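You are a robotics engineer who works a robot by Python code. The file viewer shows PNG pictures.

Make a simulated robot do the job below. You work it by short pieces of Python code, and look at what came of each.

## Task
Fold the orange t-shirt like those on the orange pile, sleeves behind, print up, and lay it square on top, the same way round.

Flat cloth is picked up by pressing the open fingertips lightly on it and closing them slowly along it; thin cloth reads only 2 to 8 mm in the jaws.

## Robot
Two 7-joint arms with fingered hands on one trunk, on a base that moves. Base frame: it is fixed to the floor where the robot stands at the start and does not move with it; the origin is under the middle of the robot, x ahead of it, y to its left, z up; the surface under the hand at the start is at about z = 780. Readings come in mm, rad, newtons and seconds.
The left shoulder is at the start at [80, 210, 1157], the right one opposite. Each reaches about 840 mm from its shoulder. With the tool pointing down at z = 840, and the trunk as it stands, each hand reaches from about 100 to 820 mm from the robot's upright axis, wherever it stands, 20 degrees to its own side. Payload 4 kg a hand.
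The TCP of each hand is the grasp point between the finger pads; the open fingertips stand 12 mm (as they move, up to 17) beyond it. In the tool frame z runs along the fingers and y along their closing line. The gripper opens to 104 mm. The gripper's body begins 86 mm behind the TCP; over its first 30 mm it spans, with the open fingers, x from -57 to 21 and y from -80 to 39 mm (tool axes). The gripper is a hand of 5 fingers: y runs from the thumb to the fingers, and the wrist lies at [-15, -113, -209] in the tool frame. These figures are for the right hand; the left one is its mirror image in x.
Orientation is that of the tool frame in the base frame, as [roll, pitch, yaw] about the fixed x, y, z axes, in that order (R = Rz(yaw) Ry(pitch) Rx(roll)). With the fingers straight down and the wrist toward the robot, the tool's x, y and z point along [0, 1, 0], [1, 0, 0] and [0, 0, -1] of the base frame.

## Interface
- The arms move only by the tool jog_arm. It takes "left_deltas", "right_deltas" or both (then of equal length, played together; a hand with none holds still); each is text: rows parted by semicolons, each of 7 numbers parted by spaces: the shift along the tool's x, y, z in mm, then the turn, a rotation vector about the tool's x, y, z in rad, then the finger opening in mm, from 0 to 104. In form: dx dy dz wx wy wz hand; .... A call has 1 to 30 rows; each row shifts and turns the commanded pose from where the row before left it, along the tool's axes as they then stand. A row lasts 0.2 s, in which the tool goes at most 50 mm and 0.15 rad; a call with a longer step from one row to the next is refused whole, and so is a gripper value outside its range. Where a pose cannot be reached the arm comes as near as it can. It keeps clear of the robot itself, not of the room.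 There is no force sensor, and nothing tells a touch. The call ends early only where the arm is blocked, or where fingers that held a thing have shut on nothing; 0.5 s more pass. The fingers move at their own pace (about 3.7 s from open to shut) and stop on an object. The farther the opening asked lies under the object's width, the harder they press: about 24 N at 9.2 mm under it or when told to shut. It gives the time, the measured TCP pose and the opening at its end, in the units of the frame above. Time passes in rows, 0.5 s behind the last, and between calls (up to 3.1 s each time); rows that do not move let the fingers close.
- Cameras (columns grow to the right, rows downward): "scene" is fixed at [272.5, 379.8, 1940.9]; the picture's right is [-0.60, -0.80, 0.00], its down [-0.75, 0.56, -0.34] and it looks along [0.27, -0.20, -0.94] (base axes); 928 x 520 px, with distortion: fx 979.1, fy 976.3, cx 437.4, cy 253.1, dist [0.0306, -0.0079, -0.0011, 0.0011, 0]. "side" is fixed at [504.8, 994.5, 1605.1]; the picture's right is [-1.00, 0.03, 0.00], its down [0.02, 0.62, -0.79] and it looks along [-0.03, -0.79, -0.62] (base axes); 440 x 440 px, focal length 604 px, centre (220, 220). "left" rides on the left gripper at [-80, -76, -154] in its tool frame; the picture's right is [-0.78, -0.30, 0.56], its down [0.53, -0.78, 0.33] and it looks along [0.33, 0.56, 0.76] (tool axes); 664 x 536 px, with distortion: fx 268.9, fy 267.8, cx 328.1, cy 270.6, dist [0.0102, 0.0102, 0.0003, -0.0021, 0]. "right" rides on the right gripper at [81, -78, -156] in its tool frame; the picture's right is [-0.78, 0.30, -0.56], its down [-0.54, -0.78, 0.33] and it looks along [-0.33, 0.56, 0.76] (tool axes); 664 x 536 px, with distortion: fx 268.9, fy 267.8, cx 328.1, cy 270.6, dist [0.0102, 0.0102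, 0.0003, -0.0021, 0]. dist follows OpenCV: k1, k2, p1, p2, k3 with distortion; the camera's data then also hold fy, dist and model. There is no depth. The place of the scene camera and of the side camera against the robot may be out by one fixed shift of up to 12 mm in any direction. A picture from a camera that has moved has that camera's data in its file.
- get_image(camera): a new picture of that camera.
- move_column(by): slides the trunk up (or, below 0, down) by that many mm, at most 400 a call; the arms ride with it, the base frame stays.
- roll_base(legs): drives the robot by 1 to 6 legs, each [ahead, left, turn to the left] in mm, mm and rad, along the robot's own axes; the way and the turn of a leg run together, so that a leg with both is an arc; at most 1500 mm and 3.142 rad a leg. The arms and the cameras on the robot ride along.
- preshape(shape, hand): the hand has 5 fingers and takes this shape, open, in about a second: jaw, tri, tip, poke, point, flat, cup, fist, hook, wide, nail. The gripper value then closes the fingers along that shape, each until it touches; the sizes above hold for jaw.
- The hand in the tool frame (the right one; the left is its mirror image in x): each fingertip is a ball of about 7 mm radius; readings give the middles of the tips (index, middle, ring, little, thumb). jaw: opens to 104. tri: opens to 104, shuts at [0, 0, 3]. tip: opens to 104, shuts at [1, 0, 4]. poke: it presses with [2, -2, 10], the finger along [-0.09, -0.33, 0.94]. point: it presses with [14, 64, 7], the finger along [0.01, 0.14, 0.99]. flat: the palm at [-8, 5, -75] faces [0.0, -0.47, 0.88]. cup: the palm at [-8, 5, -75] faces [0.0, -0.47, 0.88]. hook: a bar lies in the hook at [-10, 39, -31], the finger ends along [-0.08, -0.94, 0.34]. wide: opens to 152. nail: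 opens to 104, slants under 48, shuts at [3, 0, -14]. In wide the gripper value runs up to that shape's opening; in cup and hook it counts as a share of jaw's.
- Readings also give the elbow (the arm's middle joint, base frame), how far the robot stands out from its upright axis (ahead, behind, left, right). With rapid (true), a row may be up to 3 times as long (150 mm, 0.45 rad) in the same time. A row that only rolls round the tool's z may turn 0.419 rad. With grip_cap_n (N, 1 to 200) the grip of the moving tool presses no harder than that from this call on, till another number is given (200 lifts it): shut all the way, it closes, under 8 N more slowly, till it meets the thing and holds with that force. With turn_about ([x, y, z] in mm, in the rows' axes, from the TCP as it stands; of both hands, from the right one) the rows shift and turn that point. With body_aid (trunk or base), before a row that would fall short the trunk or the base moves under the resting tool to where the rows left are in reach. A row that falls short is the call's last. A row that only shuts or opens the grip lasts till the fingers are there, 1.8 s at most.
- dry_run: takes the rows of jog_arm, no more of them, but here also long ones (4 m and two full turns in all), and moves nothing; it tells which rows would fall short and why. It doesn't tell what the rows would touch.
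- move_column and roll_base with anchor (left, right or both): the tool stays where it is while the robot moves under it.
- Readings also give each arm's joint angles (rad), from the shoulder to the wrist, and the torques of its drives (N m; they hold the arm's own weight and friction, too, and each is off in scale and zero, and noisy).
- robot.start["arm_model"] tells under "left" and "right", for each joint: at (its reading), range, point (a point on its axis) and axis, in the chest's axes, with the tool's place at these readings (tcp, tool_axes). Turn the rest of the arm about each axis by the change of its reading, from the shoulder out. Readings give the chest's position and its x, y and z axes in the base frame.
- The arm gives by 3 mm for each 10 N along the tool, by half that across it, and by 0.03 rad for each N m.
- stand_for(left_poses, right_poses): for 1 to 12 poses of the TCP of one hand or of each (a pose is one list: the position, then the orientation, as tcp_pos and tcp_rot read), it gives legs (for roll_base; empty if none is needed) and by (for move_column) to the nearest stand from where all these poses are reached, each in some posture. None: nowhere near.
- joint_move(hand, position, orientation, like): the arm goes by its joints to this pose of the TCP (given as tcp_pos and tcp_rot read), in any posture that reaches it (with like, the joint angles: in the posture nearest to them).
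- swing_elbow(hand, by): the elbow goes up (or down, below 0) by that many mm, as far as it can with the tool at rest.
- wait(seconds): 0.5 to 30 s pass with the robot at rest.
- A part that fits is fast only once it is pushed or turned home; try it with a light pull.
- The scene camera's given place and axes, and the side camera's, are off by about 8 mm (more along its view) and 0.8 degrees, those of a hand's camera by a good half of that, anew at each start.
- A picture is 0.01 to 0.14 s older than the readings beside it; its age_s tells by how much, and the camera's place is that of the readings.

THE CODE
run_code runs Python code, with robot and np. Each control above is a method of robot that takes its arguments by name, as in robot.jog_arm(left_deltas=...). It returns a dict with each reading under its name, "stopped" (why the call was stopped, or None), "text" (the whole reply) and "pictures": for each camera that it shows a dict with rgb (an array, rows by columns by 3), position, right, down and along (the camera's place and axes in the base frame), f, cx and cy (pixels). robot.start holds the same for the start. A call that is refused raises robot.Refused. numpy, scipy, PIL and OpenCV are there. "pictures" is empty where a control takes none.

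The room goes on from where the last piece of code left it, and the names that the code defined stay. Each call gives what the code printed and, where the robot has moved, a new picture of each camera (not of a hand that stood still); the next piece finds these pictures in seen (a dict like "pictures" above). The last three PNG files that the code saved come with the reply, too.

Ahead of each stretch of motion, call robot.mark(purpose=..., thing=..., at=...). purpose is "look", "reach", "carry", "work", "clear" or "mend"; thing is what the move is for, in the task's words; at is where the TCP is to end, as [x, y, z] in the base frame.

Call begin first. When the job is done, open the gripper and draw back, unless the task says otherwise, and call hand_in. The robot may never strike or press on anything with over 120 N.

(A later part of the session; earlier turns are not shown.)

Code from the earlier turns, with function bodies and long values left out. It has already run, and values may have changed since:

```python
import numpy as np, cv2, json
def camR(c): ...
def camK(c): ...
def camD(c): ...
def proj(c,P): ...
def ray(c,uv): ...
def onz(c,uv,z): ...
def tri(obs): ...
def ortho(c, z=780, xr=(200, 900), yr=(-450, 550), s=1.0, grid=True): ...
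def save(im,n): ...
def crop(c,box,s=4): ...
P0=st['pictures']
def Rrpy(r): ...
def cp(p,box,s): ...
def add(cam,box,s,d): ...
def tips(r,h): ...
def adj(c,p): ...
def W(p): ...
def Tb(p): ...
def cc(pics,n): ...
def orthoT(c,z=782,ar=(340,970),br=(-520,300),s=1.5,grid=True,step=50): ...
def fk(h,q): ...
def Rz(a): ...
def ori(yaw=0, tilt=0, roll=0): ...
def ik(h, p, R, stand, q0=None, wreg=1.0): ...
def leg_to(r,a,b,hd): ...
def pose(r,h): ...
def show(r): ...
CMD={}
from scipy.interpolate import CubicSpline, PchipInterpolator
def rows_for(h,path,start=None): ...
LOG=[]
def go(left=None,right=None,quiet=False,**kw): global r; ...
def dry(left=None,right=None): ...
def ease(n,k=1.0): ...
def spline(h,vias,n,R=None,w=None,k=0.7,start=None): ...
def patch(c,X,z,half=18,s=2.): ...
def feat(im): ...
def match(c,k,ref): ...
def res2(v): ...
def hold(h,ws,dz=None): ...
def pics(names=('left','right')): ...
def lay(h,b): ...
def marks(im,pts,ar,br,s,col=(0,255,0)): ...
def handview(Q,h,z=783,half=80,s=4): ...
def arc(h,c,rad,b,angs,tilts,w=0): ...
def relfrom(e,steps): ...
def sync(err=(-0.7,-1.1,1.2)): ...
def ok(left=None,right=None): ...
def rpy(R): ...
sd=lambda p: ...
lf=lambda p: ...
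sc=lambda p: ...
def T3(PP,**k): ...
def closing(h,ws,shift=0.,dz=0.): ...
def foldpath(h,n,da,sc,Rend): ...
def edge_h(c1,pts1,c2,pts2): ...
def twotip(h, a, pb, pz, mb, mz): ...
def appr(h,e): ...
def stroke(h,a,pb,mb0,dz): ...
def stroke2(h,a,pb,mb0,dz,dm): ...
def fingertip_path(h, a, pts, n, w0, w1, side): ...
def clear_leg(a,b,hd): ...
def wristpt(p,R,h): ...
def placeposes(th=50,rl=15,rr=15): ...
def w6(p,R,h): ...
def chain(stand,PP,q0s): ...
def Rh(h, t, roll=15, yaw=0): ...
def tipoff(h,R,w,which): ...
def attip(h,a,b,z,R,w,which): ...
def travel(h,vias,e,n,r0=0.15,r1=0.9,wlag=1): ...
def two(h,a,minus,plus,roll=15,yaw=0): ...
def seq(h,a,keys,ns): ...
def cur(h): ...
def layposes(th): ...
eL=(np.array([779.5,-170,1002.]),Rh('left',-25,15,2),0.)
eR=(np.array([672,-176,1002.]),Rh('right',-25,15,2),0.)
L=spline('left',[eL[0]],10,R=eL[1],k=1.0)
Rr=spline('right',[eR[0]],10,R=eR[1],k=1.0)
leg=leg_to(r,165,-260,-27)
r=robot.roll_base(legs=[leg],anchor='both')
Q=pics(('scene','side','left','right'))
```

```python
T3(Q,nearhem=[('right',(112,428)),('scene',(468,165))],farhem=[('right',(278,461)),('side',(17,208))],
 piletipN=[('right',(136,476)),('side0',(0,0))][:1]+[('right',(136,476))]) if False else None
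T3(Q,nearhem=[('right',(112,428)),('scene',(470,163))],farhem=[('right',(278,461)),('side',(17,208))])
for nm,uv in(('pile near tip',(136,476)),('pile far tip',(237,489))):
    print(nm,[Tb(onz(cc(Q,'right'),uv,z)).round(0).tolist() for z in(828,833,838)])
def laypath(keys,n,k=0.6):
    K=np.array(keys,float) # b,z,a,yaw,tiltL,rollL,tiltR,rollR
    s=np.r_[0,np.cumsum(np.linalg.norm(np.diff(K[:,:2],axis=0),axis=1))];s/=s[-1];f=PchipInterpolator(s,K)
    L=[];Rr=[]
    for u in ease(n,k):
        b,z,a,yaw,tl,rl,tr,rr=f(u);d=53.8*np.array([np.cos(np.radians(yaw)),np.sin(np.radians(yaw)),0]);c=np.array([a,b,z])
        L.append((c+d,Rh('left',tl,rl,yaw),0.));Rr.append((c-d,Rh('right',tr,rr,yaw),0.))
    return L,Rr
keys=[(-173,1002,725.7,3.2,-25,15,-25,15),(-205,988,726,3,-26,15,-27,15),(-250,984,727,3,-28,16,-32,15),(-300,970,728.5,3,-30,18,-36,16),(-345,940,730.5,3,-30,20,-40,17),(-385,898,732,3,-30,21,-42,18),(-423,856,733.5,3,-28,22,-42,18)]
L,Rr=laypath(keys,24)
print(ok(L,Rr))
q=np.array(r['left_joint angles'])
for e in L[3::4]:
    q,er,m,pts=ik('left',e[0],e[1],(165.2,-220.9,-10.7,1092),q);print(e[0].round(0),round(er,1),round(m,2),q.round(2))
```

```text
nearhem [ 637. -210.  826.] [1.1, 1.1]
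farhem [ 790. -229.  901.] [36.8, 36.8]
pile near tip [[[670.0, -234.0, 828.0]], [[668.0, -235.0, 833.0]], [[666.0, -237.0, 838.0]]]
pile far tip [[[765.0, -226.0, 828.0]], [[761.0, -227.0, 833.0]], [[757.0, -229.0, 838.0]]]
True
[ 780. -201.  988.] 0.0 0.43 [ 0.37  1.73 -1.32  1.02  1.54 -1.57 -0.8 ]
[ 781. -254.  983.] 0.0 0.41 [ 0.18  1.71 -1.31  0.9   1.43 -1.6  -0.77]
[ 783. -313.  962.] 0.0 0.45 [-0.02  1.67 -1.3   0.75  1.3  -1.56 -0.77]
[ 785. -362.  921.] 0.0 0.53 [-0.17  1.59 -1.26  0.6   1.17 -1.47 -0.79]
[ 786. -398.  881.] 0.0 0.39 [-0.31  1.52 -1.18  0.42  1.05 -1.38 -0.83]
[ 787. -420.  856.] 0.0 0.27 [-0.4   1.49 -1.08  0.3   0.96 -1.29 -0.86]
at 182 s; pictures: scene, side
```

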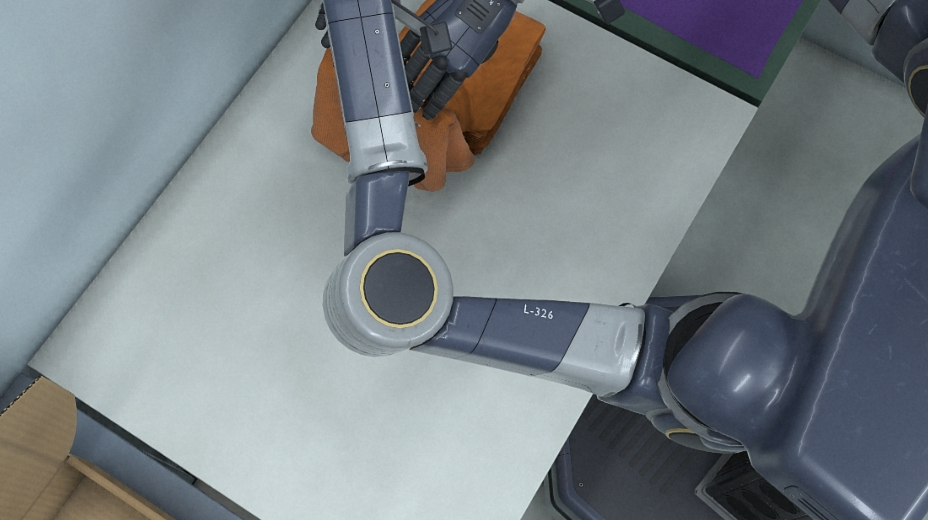

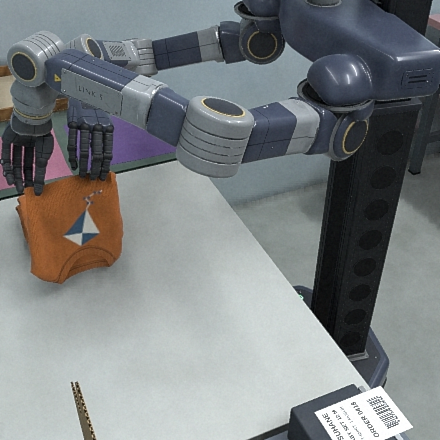

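```python
robot.mark(purpose='carry',thing='folded orange t-shirt (onto the orange pile)',at=W((785,-420,856)).tolist())
keys=[(-173,1002,725.7,3.2,-25,15,-25,15),(-200,989,725.5,3,-26,15,-27,15),(-250,986,726,3,-28,16,-32,15),(-300,971,727.5,3,-30,18,-36,16),(-345,941,729,3,-30,20,-40,17),(-378,906,730.5,3,-30,21,-42,18)]
L,Rr=laypath(keys,20,0.6)
if ok(L,Rr): go(L,Rr)
Q=pics(('scene','side','left','right'))
save(crop(Q['side'],(0,130,150,290),6),'a.png')
save(crop(Q['scene'],(340,0,570,180),4),'b.png')
```

```text
t 187.5 stopped None base [ 165.2 -220.9] -10.7 chest z 1093.2
left [ 783.5 -376.6  907.1] w 8.4  err [-0.7 -1.4  1.1] [-0.2  0.2  0.4] elbow [ 568. -120. 1135.]
   q [-0.19, 1.702, -1.712, 0.607, 1.587, -1.316, -0.721] tau [0.45, 13.24, 3.68, -0.67, -0.22, 0.37, 0.03]
   tips [[-5.8, 10.8, 3.2], [11.5, 8.8, 2.9], [27.5, 5.9, 1.0], [43.2, 7.1, -12.1], [-1.0, -7.2, 1.0]] z [897.4 903.9 911.8 926.7 909.6]
right [ 676.1 -381.   907.2] w 6.5  err [-0.7 -0.2  1.2] [-0.2 -0.4 -0.1] elbow [ 345. -633.  905.]
   q [0.686, 0.929, -0.977, 1.227, 2.098, -1.356, -1.55] tau [0.67, 10.67, 2.72, 4.26, 1.36, 0.14, 0.21]
   tips [[5.7, 10.5, 3.6], [-11.2, 10.1, 4.1], [-27.4, 5.0, 1.3], [-43.6, 7.0, -11.9], [0.2, -4.6, 0.9]] z [910.3 913.7 916.1 930.6 903.5]
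at 187 s; pictures: scene, right, left, side, a.png, b.png
```

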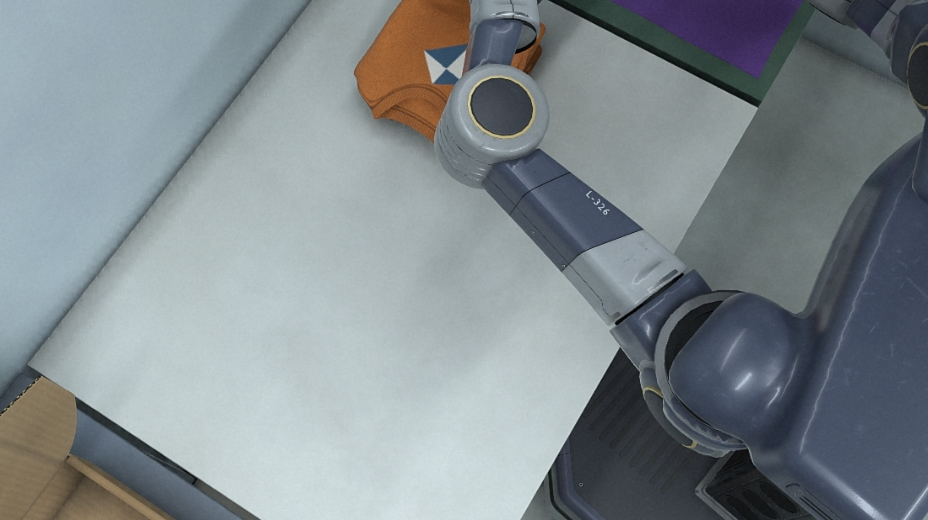

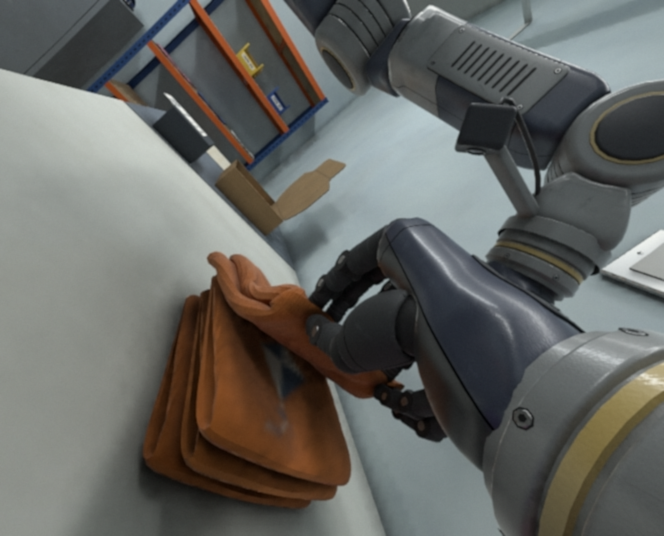

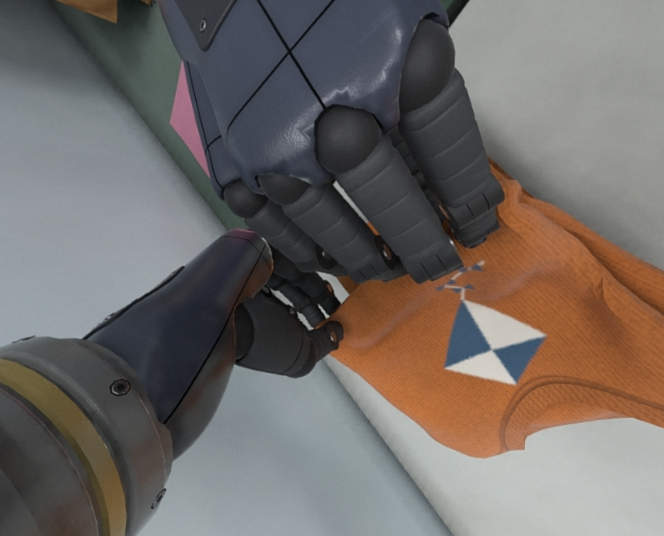

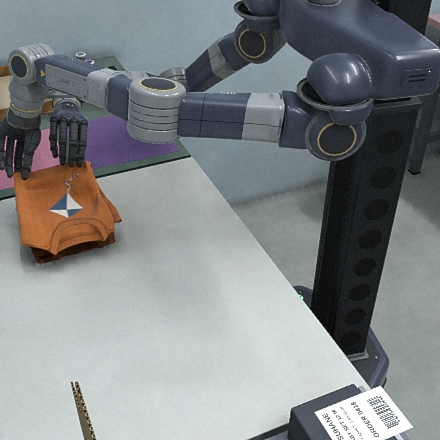

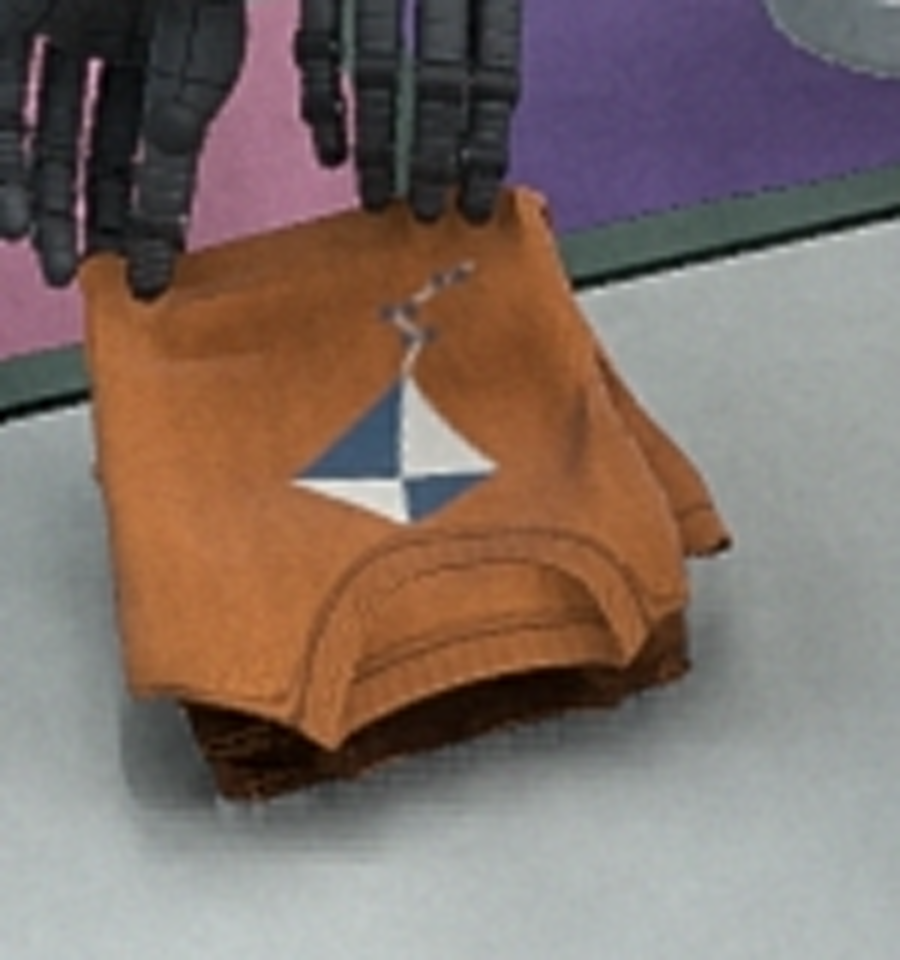

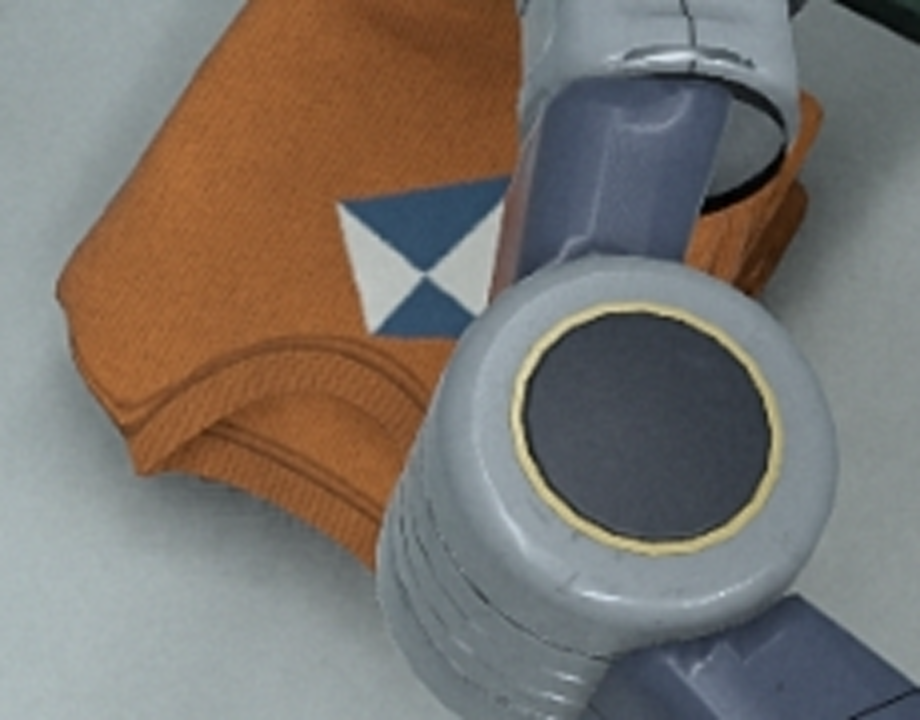

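```python
T3(Q,fartip=[('side',(333/6,130+748/6)),('scene',(340+138/4,472/4)),('left',(524,449))],
 farsh=[('side',(133/6,130+692/6)),('scene',(340+58/4,295/4))],
 kitetop=[('side',(408/6,130+524/6)),('scene',(340+373/4,335/4)),('left',(516,384))],
 kitefar=[('side',(290/6,130+484/6)),('scene',(340+336/4,202/4)),('left',(444,368))],
 kitenear=[('side',(497/6,130+467/6)),('left',(547,337))],
 nearhem=[('side',(730/6,130+545/6)),('right',(209,255))],
 nearsh=[('side',(686/6,130+603/6)),('right',(233,255))])
for z in(835,845): print('neartip',Tb(onz(cc(Q,'side'),(626/6,130+668/6),z)).round(0))
save(crop(Q['right'],(130,230,400,520),3),'a.png')
A=orthoT(cc(Q,'side'),840,(590,860),(-470,-170),3,step=20);B=orthoT(cc(P0,'side'),832,(590,860),(-470,-170),3,step=20)
save(np.hstack([A,B]),'b.png')
```

```text
fartip [ 770. -197.  828.] [1.1, 1.2, 0.5]
farsh [ 824. -234.  839.] [1.0, 1.0]
kitetop [ 726. -265.  857.] [0.9, 1.2, 0.7]
kitefar [ 758. -295.  863.] [1.0, 1.4, 0.8]
kitenear [ 691. -285.  856.] [0.3, 0.3]
nearhem [ 624. -240.  834.] [0.7, 0.7]
nearsh [ 649. -207.  840.] [0.1, 0.1]
neartip [[ 675. -189.  835.]]
neartip [[ 677. -177.  845.]]
at 187 s; pictures: a.png, b.png
```

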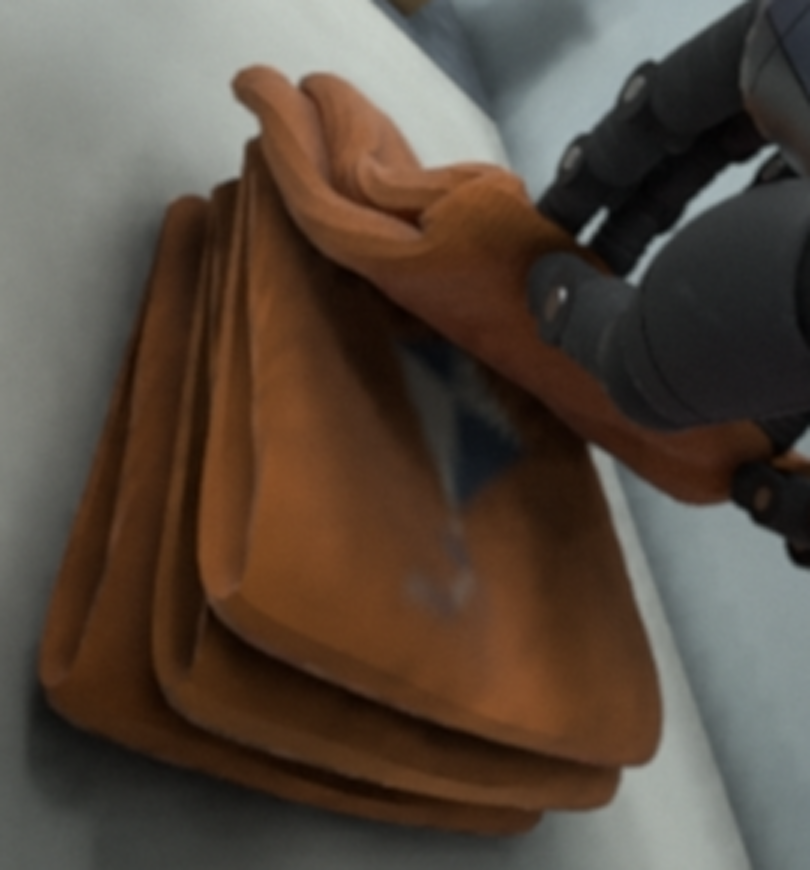

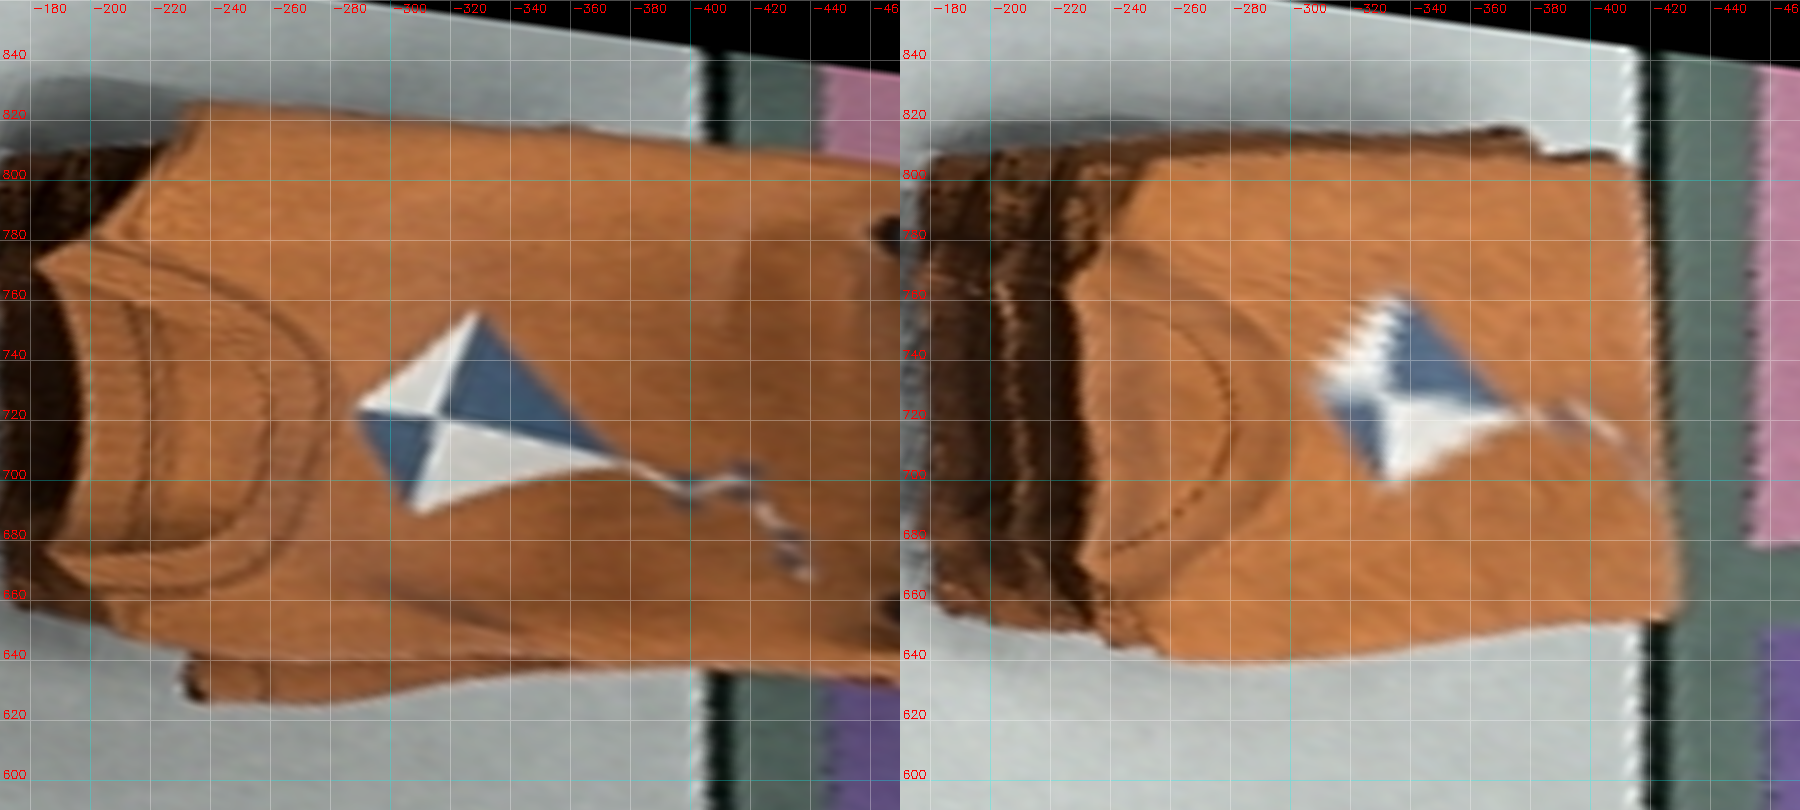

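```python
keys=[(-378,906,730.5,3,-30,21,-42,18),(-402,876,731.5,3.3,-30,22,-43,18),(-419.5,851.5,732,3.5,-29,22,-44,18)]
L,Rr=laypath(keys,8,0.8)
L=[(e[0]+np.array([0,0,1.5*(i+1)/8]),e[1],e[2]) for i,e in enumerate(L)]
Rr=[(e[0]+np.array([0,0,-1.5*(i+1)/8]),e[1],e[2]) for i,e in enumerate(Rr)]
print(L[-1][0],Rr[-1][0])
if ok(L,Rr): go(L,Rr)
Q=pics(('scene','side','left','right'))
save(crop(Q['side'],(0,130,150,290),6),'a.png')
save(crop(Q['right'],(130,230,420,520),3),'c.png')
A=orthoT(cc(Q,'side'),846,(590,860),(-470,-170),3,step=20);B=orthoT(cc(Q,'left'),850,(590,860),(-470,-170),3,step=20)
save(np.hstack([A,B]),'b.png')
```

```text
[ 785.7   -416.216  853.   ] [ 678.3   -422.784  850.   ]
t 189.5 stopped None base [ 165.2 -220.9] -10.7 chest z 1093.0
left [ 784.7 -417.   855.7] w 8.4  err [-1.  -0.7  2.7] [-0.  -0.   0.2] elbow [ 551. -167. 1101.]
   q [-0.354, 1.587, -1.71, 0.386, 1.539, -1.22, -0.766] tau [-0.97, 12.22, 2.09, -0.66, 0.04, 0.57, 0.01]
   tips [[-5.8, 10.8, 3.2], [11.3, 10.0, 3.9], [27.5, 5.9, 1.0], [43.2, 7.1, -12.1], [-0.7, -7.2, 1.0]] z [846.  851.4 861.  876.2 858.1]
right [ 677.  -422.3  853. ] w 6.0  err [-1.3  0.5  3. ] [ 0.1 -0.1 -0.4] elbow [ 337. -628.  895.]
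   q [0.7, 0.888, -0.972, 1.014, 2.136, -1.485, -1.751] tau [0.88, 10.57, 1.64, 2.92, 0.43, -0.26, 0.12]
   tips [[6.1, 11.4, 4.5], [-11.2, 10.1, 4.1], [-27.4, 5.0, 1.3], [-43.6, 7.0, -11.9], [0.2, -4.6, 0.9]] z [856.5 859.7 861.7 875.7 849.1]
at 190 s; pictures: scene, right, left, side, a.png, c.png, b.png
```

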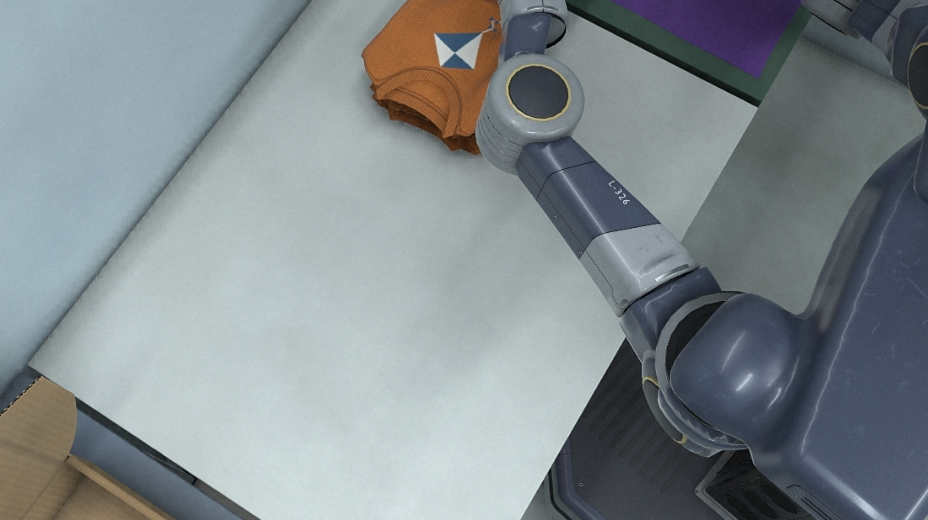

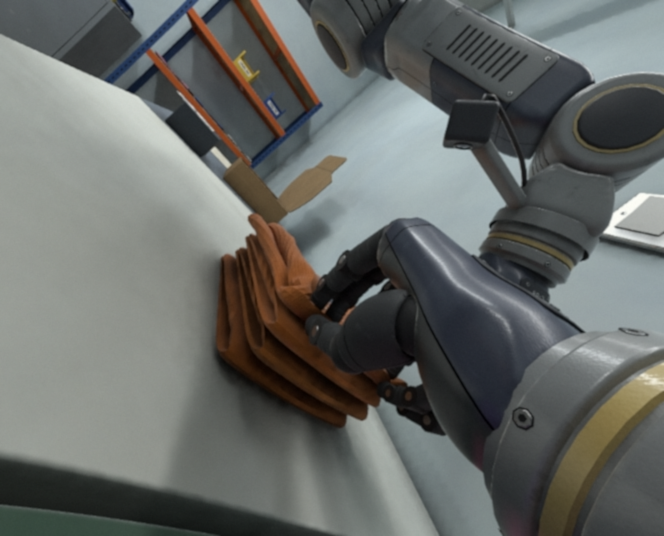

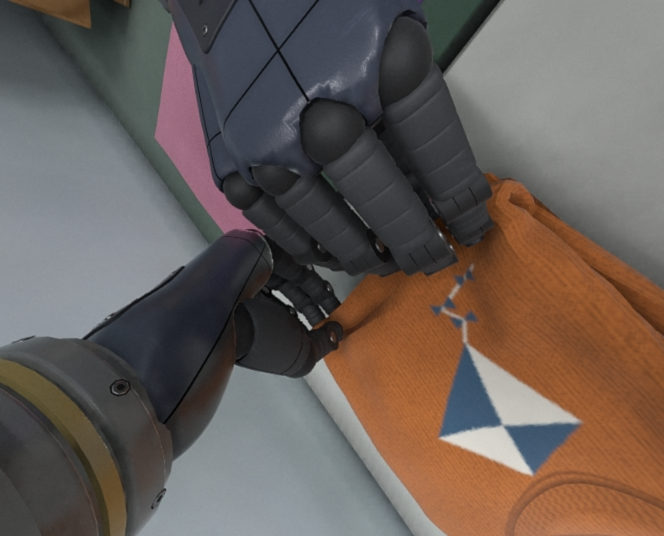

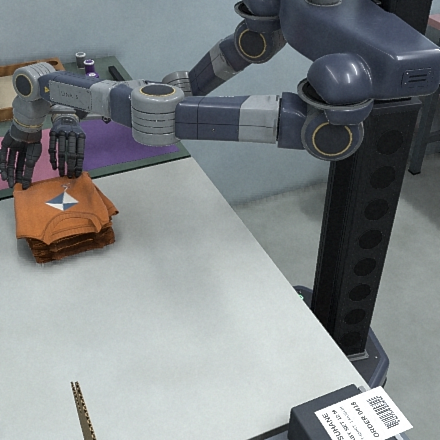

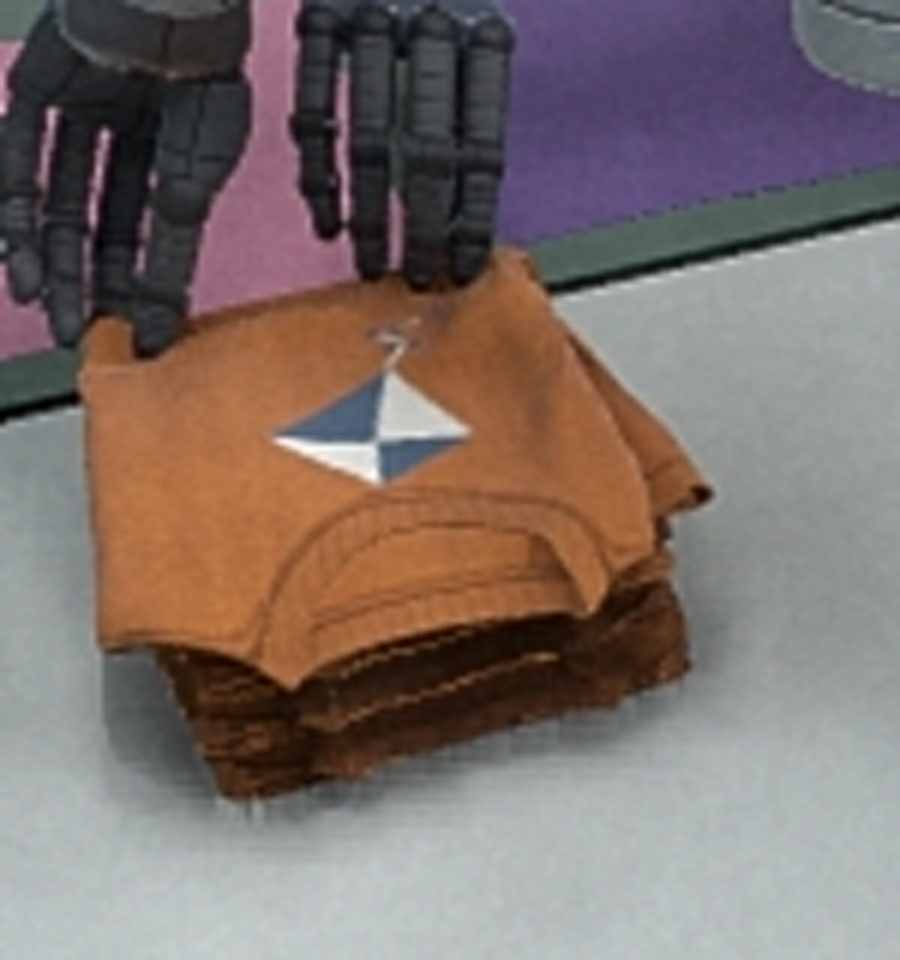

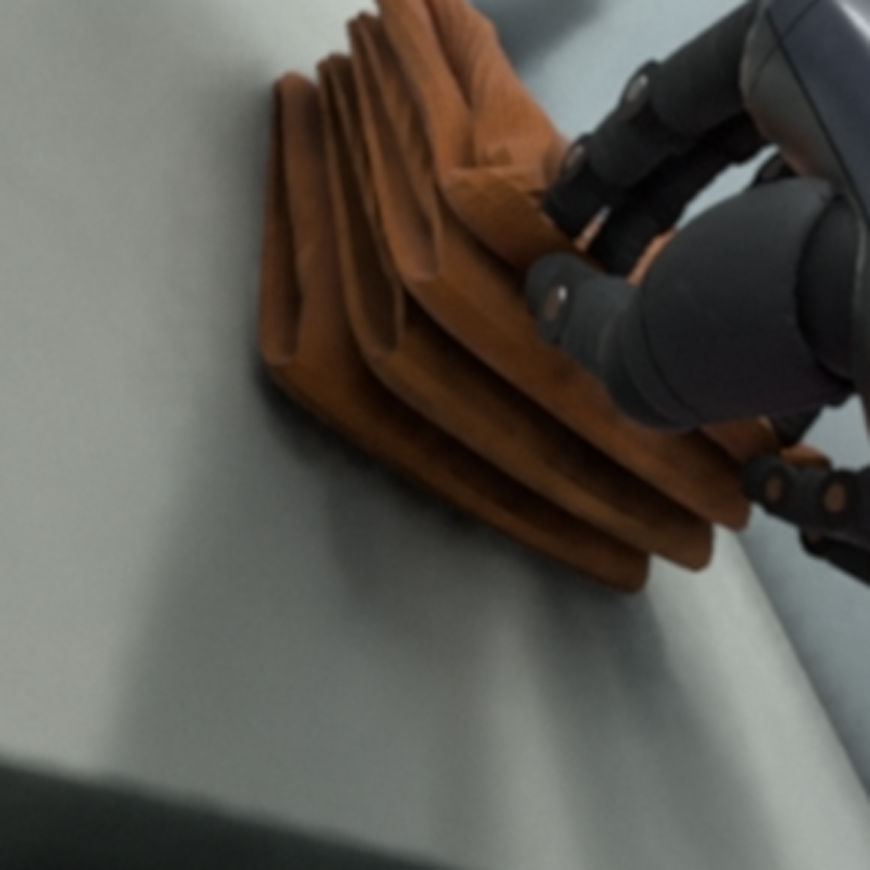

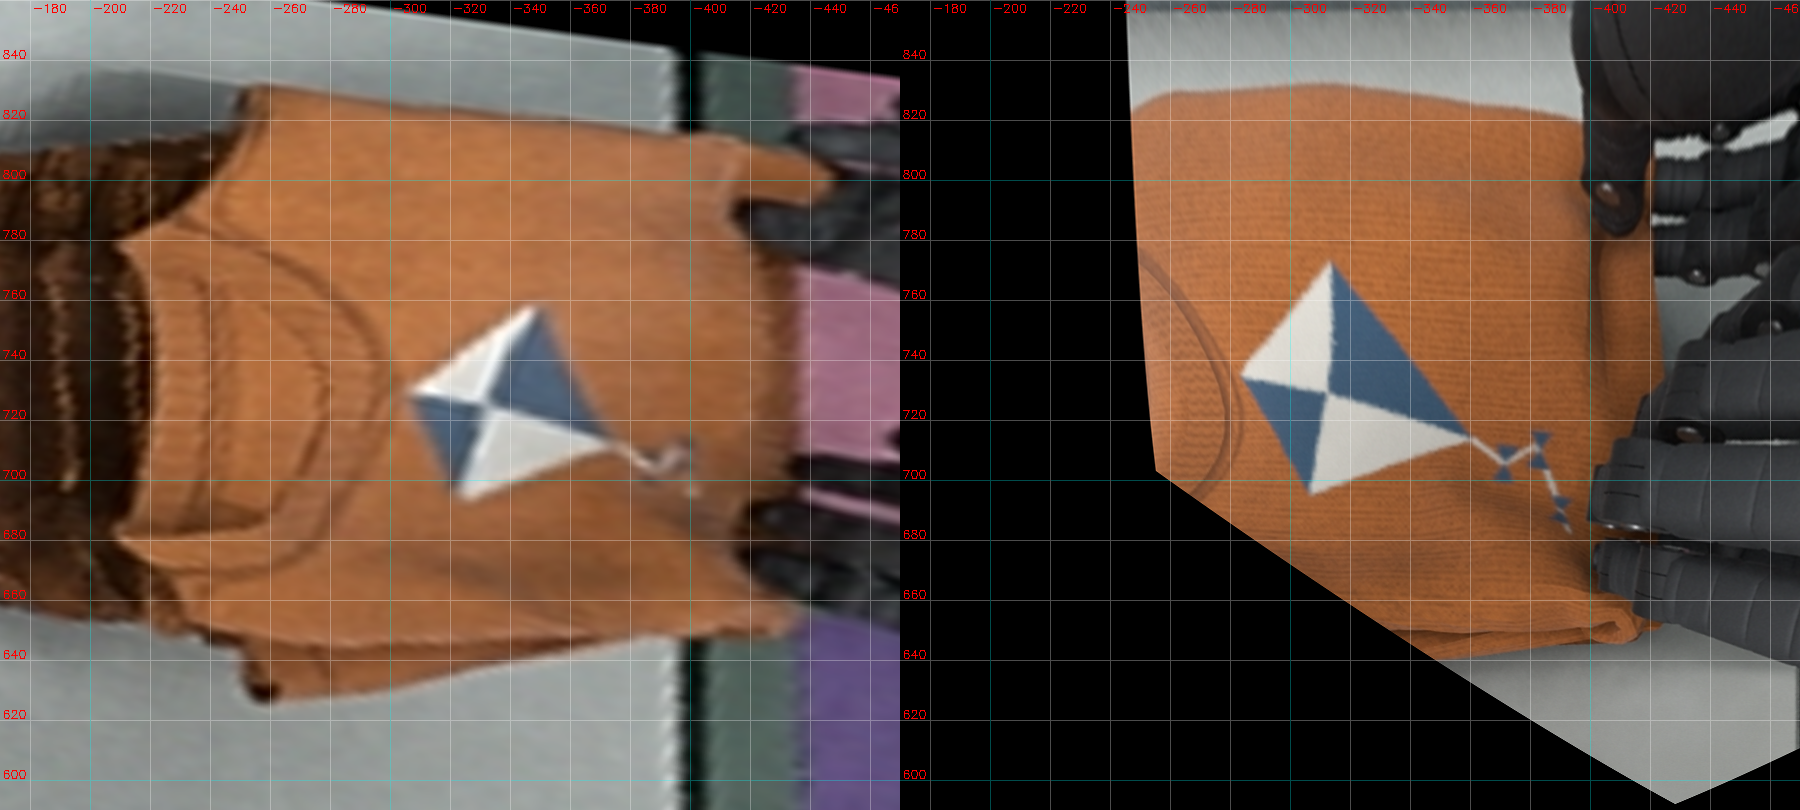

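```python
save(crop(Q['scene'],(340,0,570,180),4),'b.png')
T3(Q,fartip=[('side',(296/6,130+688/6)),('scene',(376,100))],
 farsh=[('side',(102/6,130+648/6)),('scene',(362,54))],
 neartip=[('side',(590/6,130+616/6)),('scene',(443,138))],
 kitetop=[('side',(380/6,130+484/6)),('left',(533,475))],
 kitefar=[('side',(273/6,130+442/6)),('left',(439,438))],
 kitenear=[('side',(472/6,130+432/6)),('left',(582,422))],
 kitebot=[('side',(388/6,130+368/6)),('left',(466,342))],
 nearhem=[('side',(712/6,130+492/6)),('right',(251,215))],
 nearfold=[('side',(525/6,130+258/6)),('right',(279,290)),('left',(505,182))])
```

```text
fartip [ 777. -215.  841.] [1.2, 1.2]
farsh [ 831. -262.  839.] [0.3, 0.3]
neartip [ 679. -216.  838.] [0.2, 0.2]
kitetop [ 730. -290.  857.] [0.1, 0.1]
kitefar [ 760. -321.  862.] [1.0, 1.0]
kitenear [ 694. -310.  855.] [0.5, 0.5]
kitebot [ 712. -362.  853.] [0.5, 0.5]
nearhem [ 625. -257.  845.] [0.1, 0.1]
nearfold [ 647. -415.  848.] [4.2, 6.0, 2.3]
at 190 s; pictures: b.png
```

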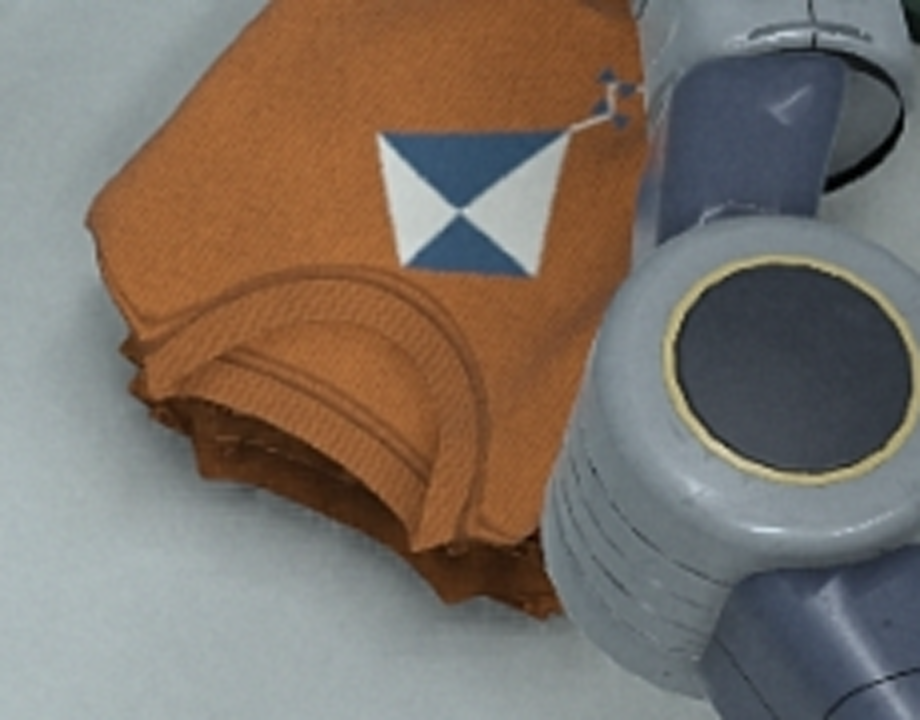

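```python
robot.mark(purpose='clear',thing='folded orange t-shirt',at=W((784,-428,878)).tolist())
relL=[(-0.7,-3,-1,0),(-1.5,-6,-1.5,0),(-1.5,-6,-1.5,12),(-1.5,-7,-1,17),(-1.5,-8,0,22),(-1.5,-9,2,27),(-1.5,-10,6,30),(-1.5,-11,13,30),(-1.5,-11,21,30),(-1.5,-11,26,30)]
relR=[(-0.7,-3,-1,0),(-1.5,-6,-1.5,0),(-1.5,-6,-1.5,12),(-1.5,-8,-0.5,17),(-1.5,-11,1,22),(-1.5,-14,3,27),(-1.5,-18,7,30),(-1.5,-21,14,30),(-1.5,-22,23,30),(-1.5,-22,29,30)]
L=relfrom(CMD['left'],relL);Rr=relfrom(CMD['right'],relR)
if ok(L,Rr): go(L,Rr)
Q=pics(('scene','side','left','right'))
save(crop(Q['side'],(0,130,150,290),6),'a.png')
save(crop(Q['right'],(130,210,420,500),3),'c.png')
A=orthoT(cc(Q,'side'),846,(590,860),(-470,-170),3,step=20);B=orthoT(cc(Q,'left'),850,(590,860),(-470,-170),3,step=20)
save(np.hstack([A,B]),'b.png')
```

```text
t 192.7 stopped None base [ 165.2 -220.9] -10.7 chest z 1092.9
left [ 784.1 -428.8  880.7] w 29.8  err [-0.1 -1.5  1.7] [-0.1  0.   0.1] elbow [ 543. -183. 1110.]
   q [-0.414, 1.621, -1.681, 0.293, 1.536, -1.267, -0.806] tau [-0.33, 13.74, 1.56, -0.65, -0.08, 0.34, -0.01]
   tips [[-6.1, 22.2, 4.4], [11.0, 20.9, 3.9], [27.5, 22.6, 0.8], [43.1, 24.0, -12.1], [-0.2, -23.3, 2.5]] z [864.4 871.  878.2 893.1 889.9]
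right [ 675.8 -445.   880.1] w 29.3  err [-1.  -0.3  1.1] [ 0.2 -0.1 -0.3] elbow [ 339. -638.  905.]
   q [0.721, 0.935, -0.932, 1.018, 2.147, -1.538, -1.7] tau [0.62, 11.76, 2.48, 4.27, 1.42, -0.12, 0.2]
   tips [[6.2, 21.5, 4.4], [-10.7, 22.4, 4.0], [-28.1, 23.2, 0.1], [-42.8, 25.0, -12.2], [0.0, -22.6, 4.2]] z [890.7 895.4 902.5 915.4 861.5]
at 193 s; pictures: scene, right, left, side, a.png, c.png, b.png
```

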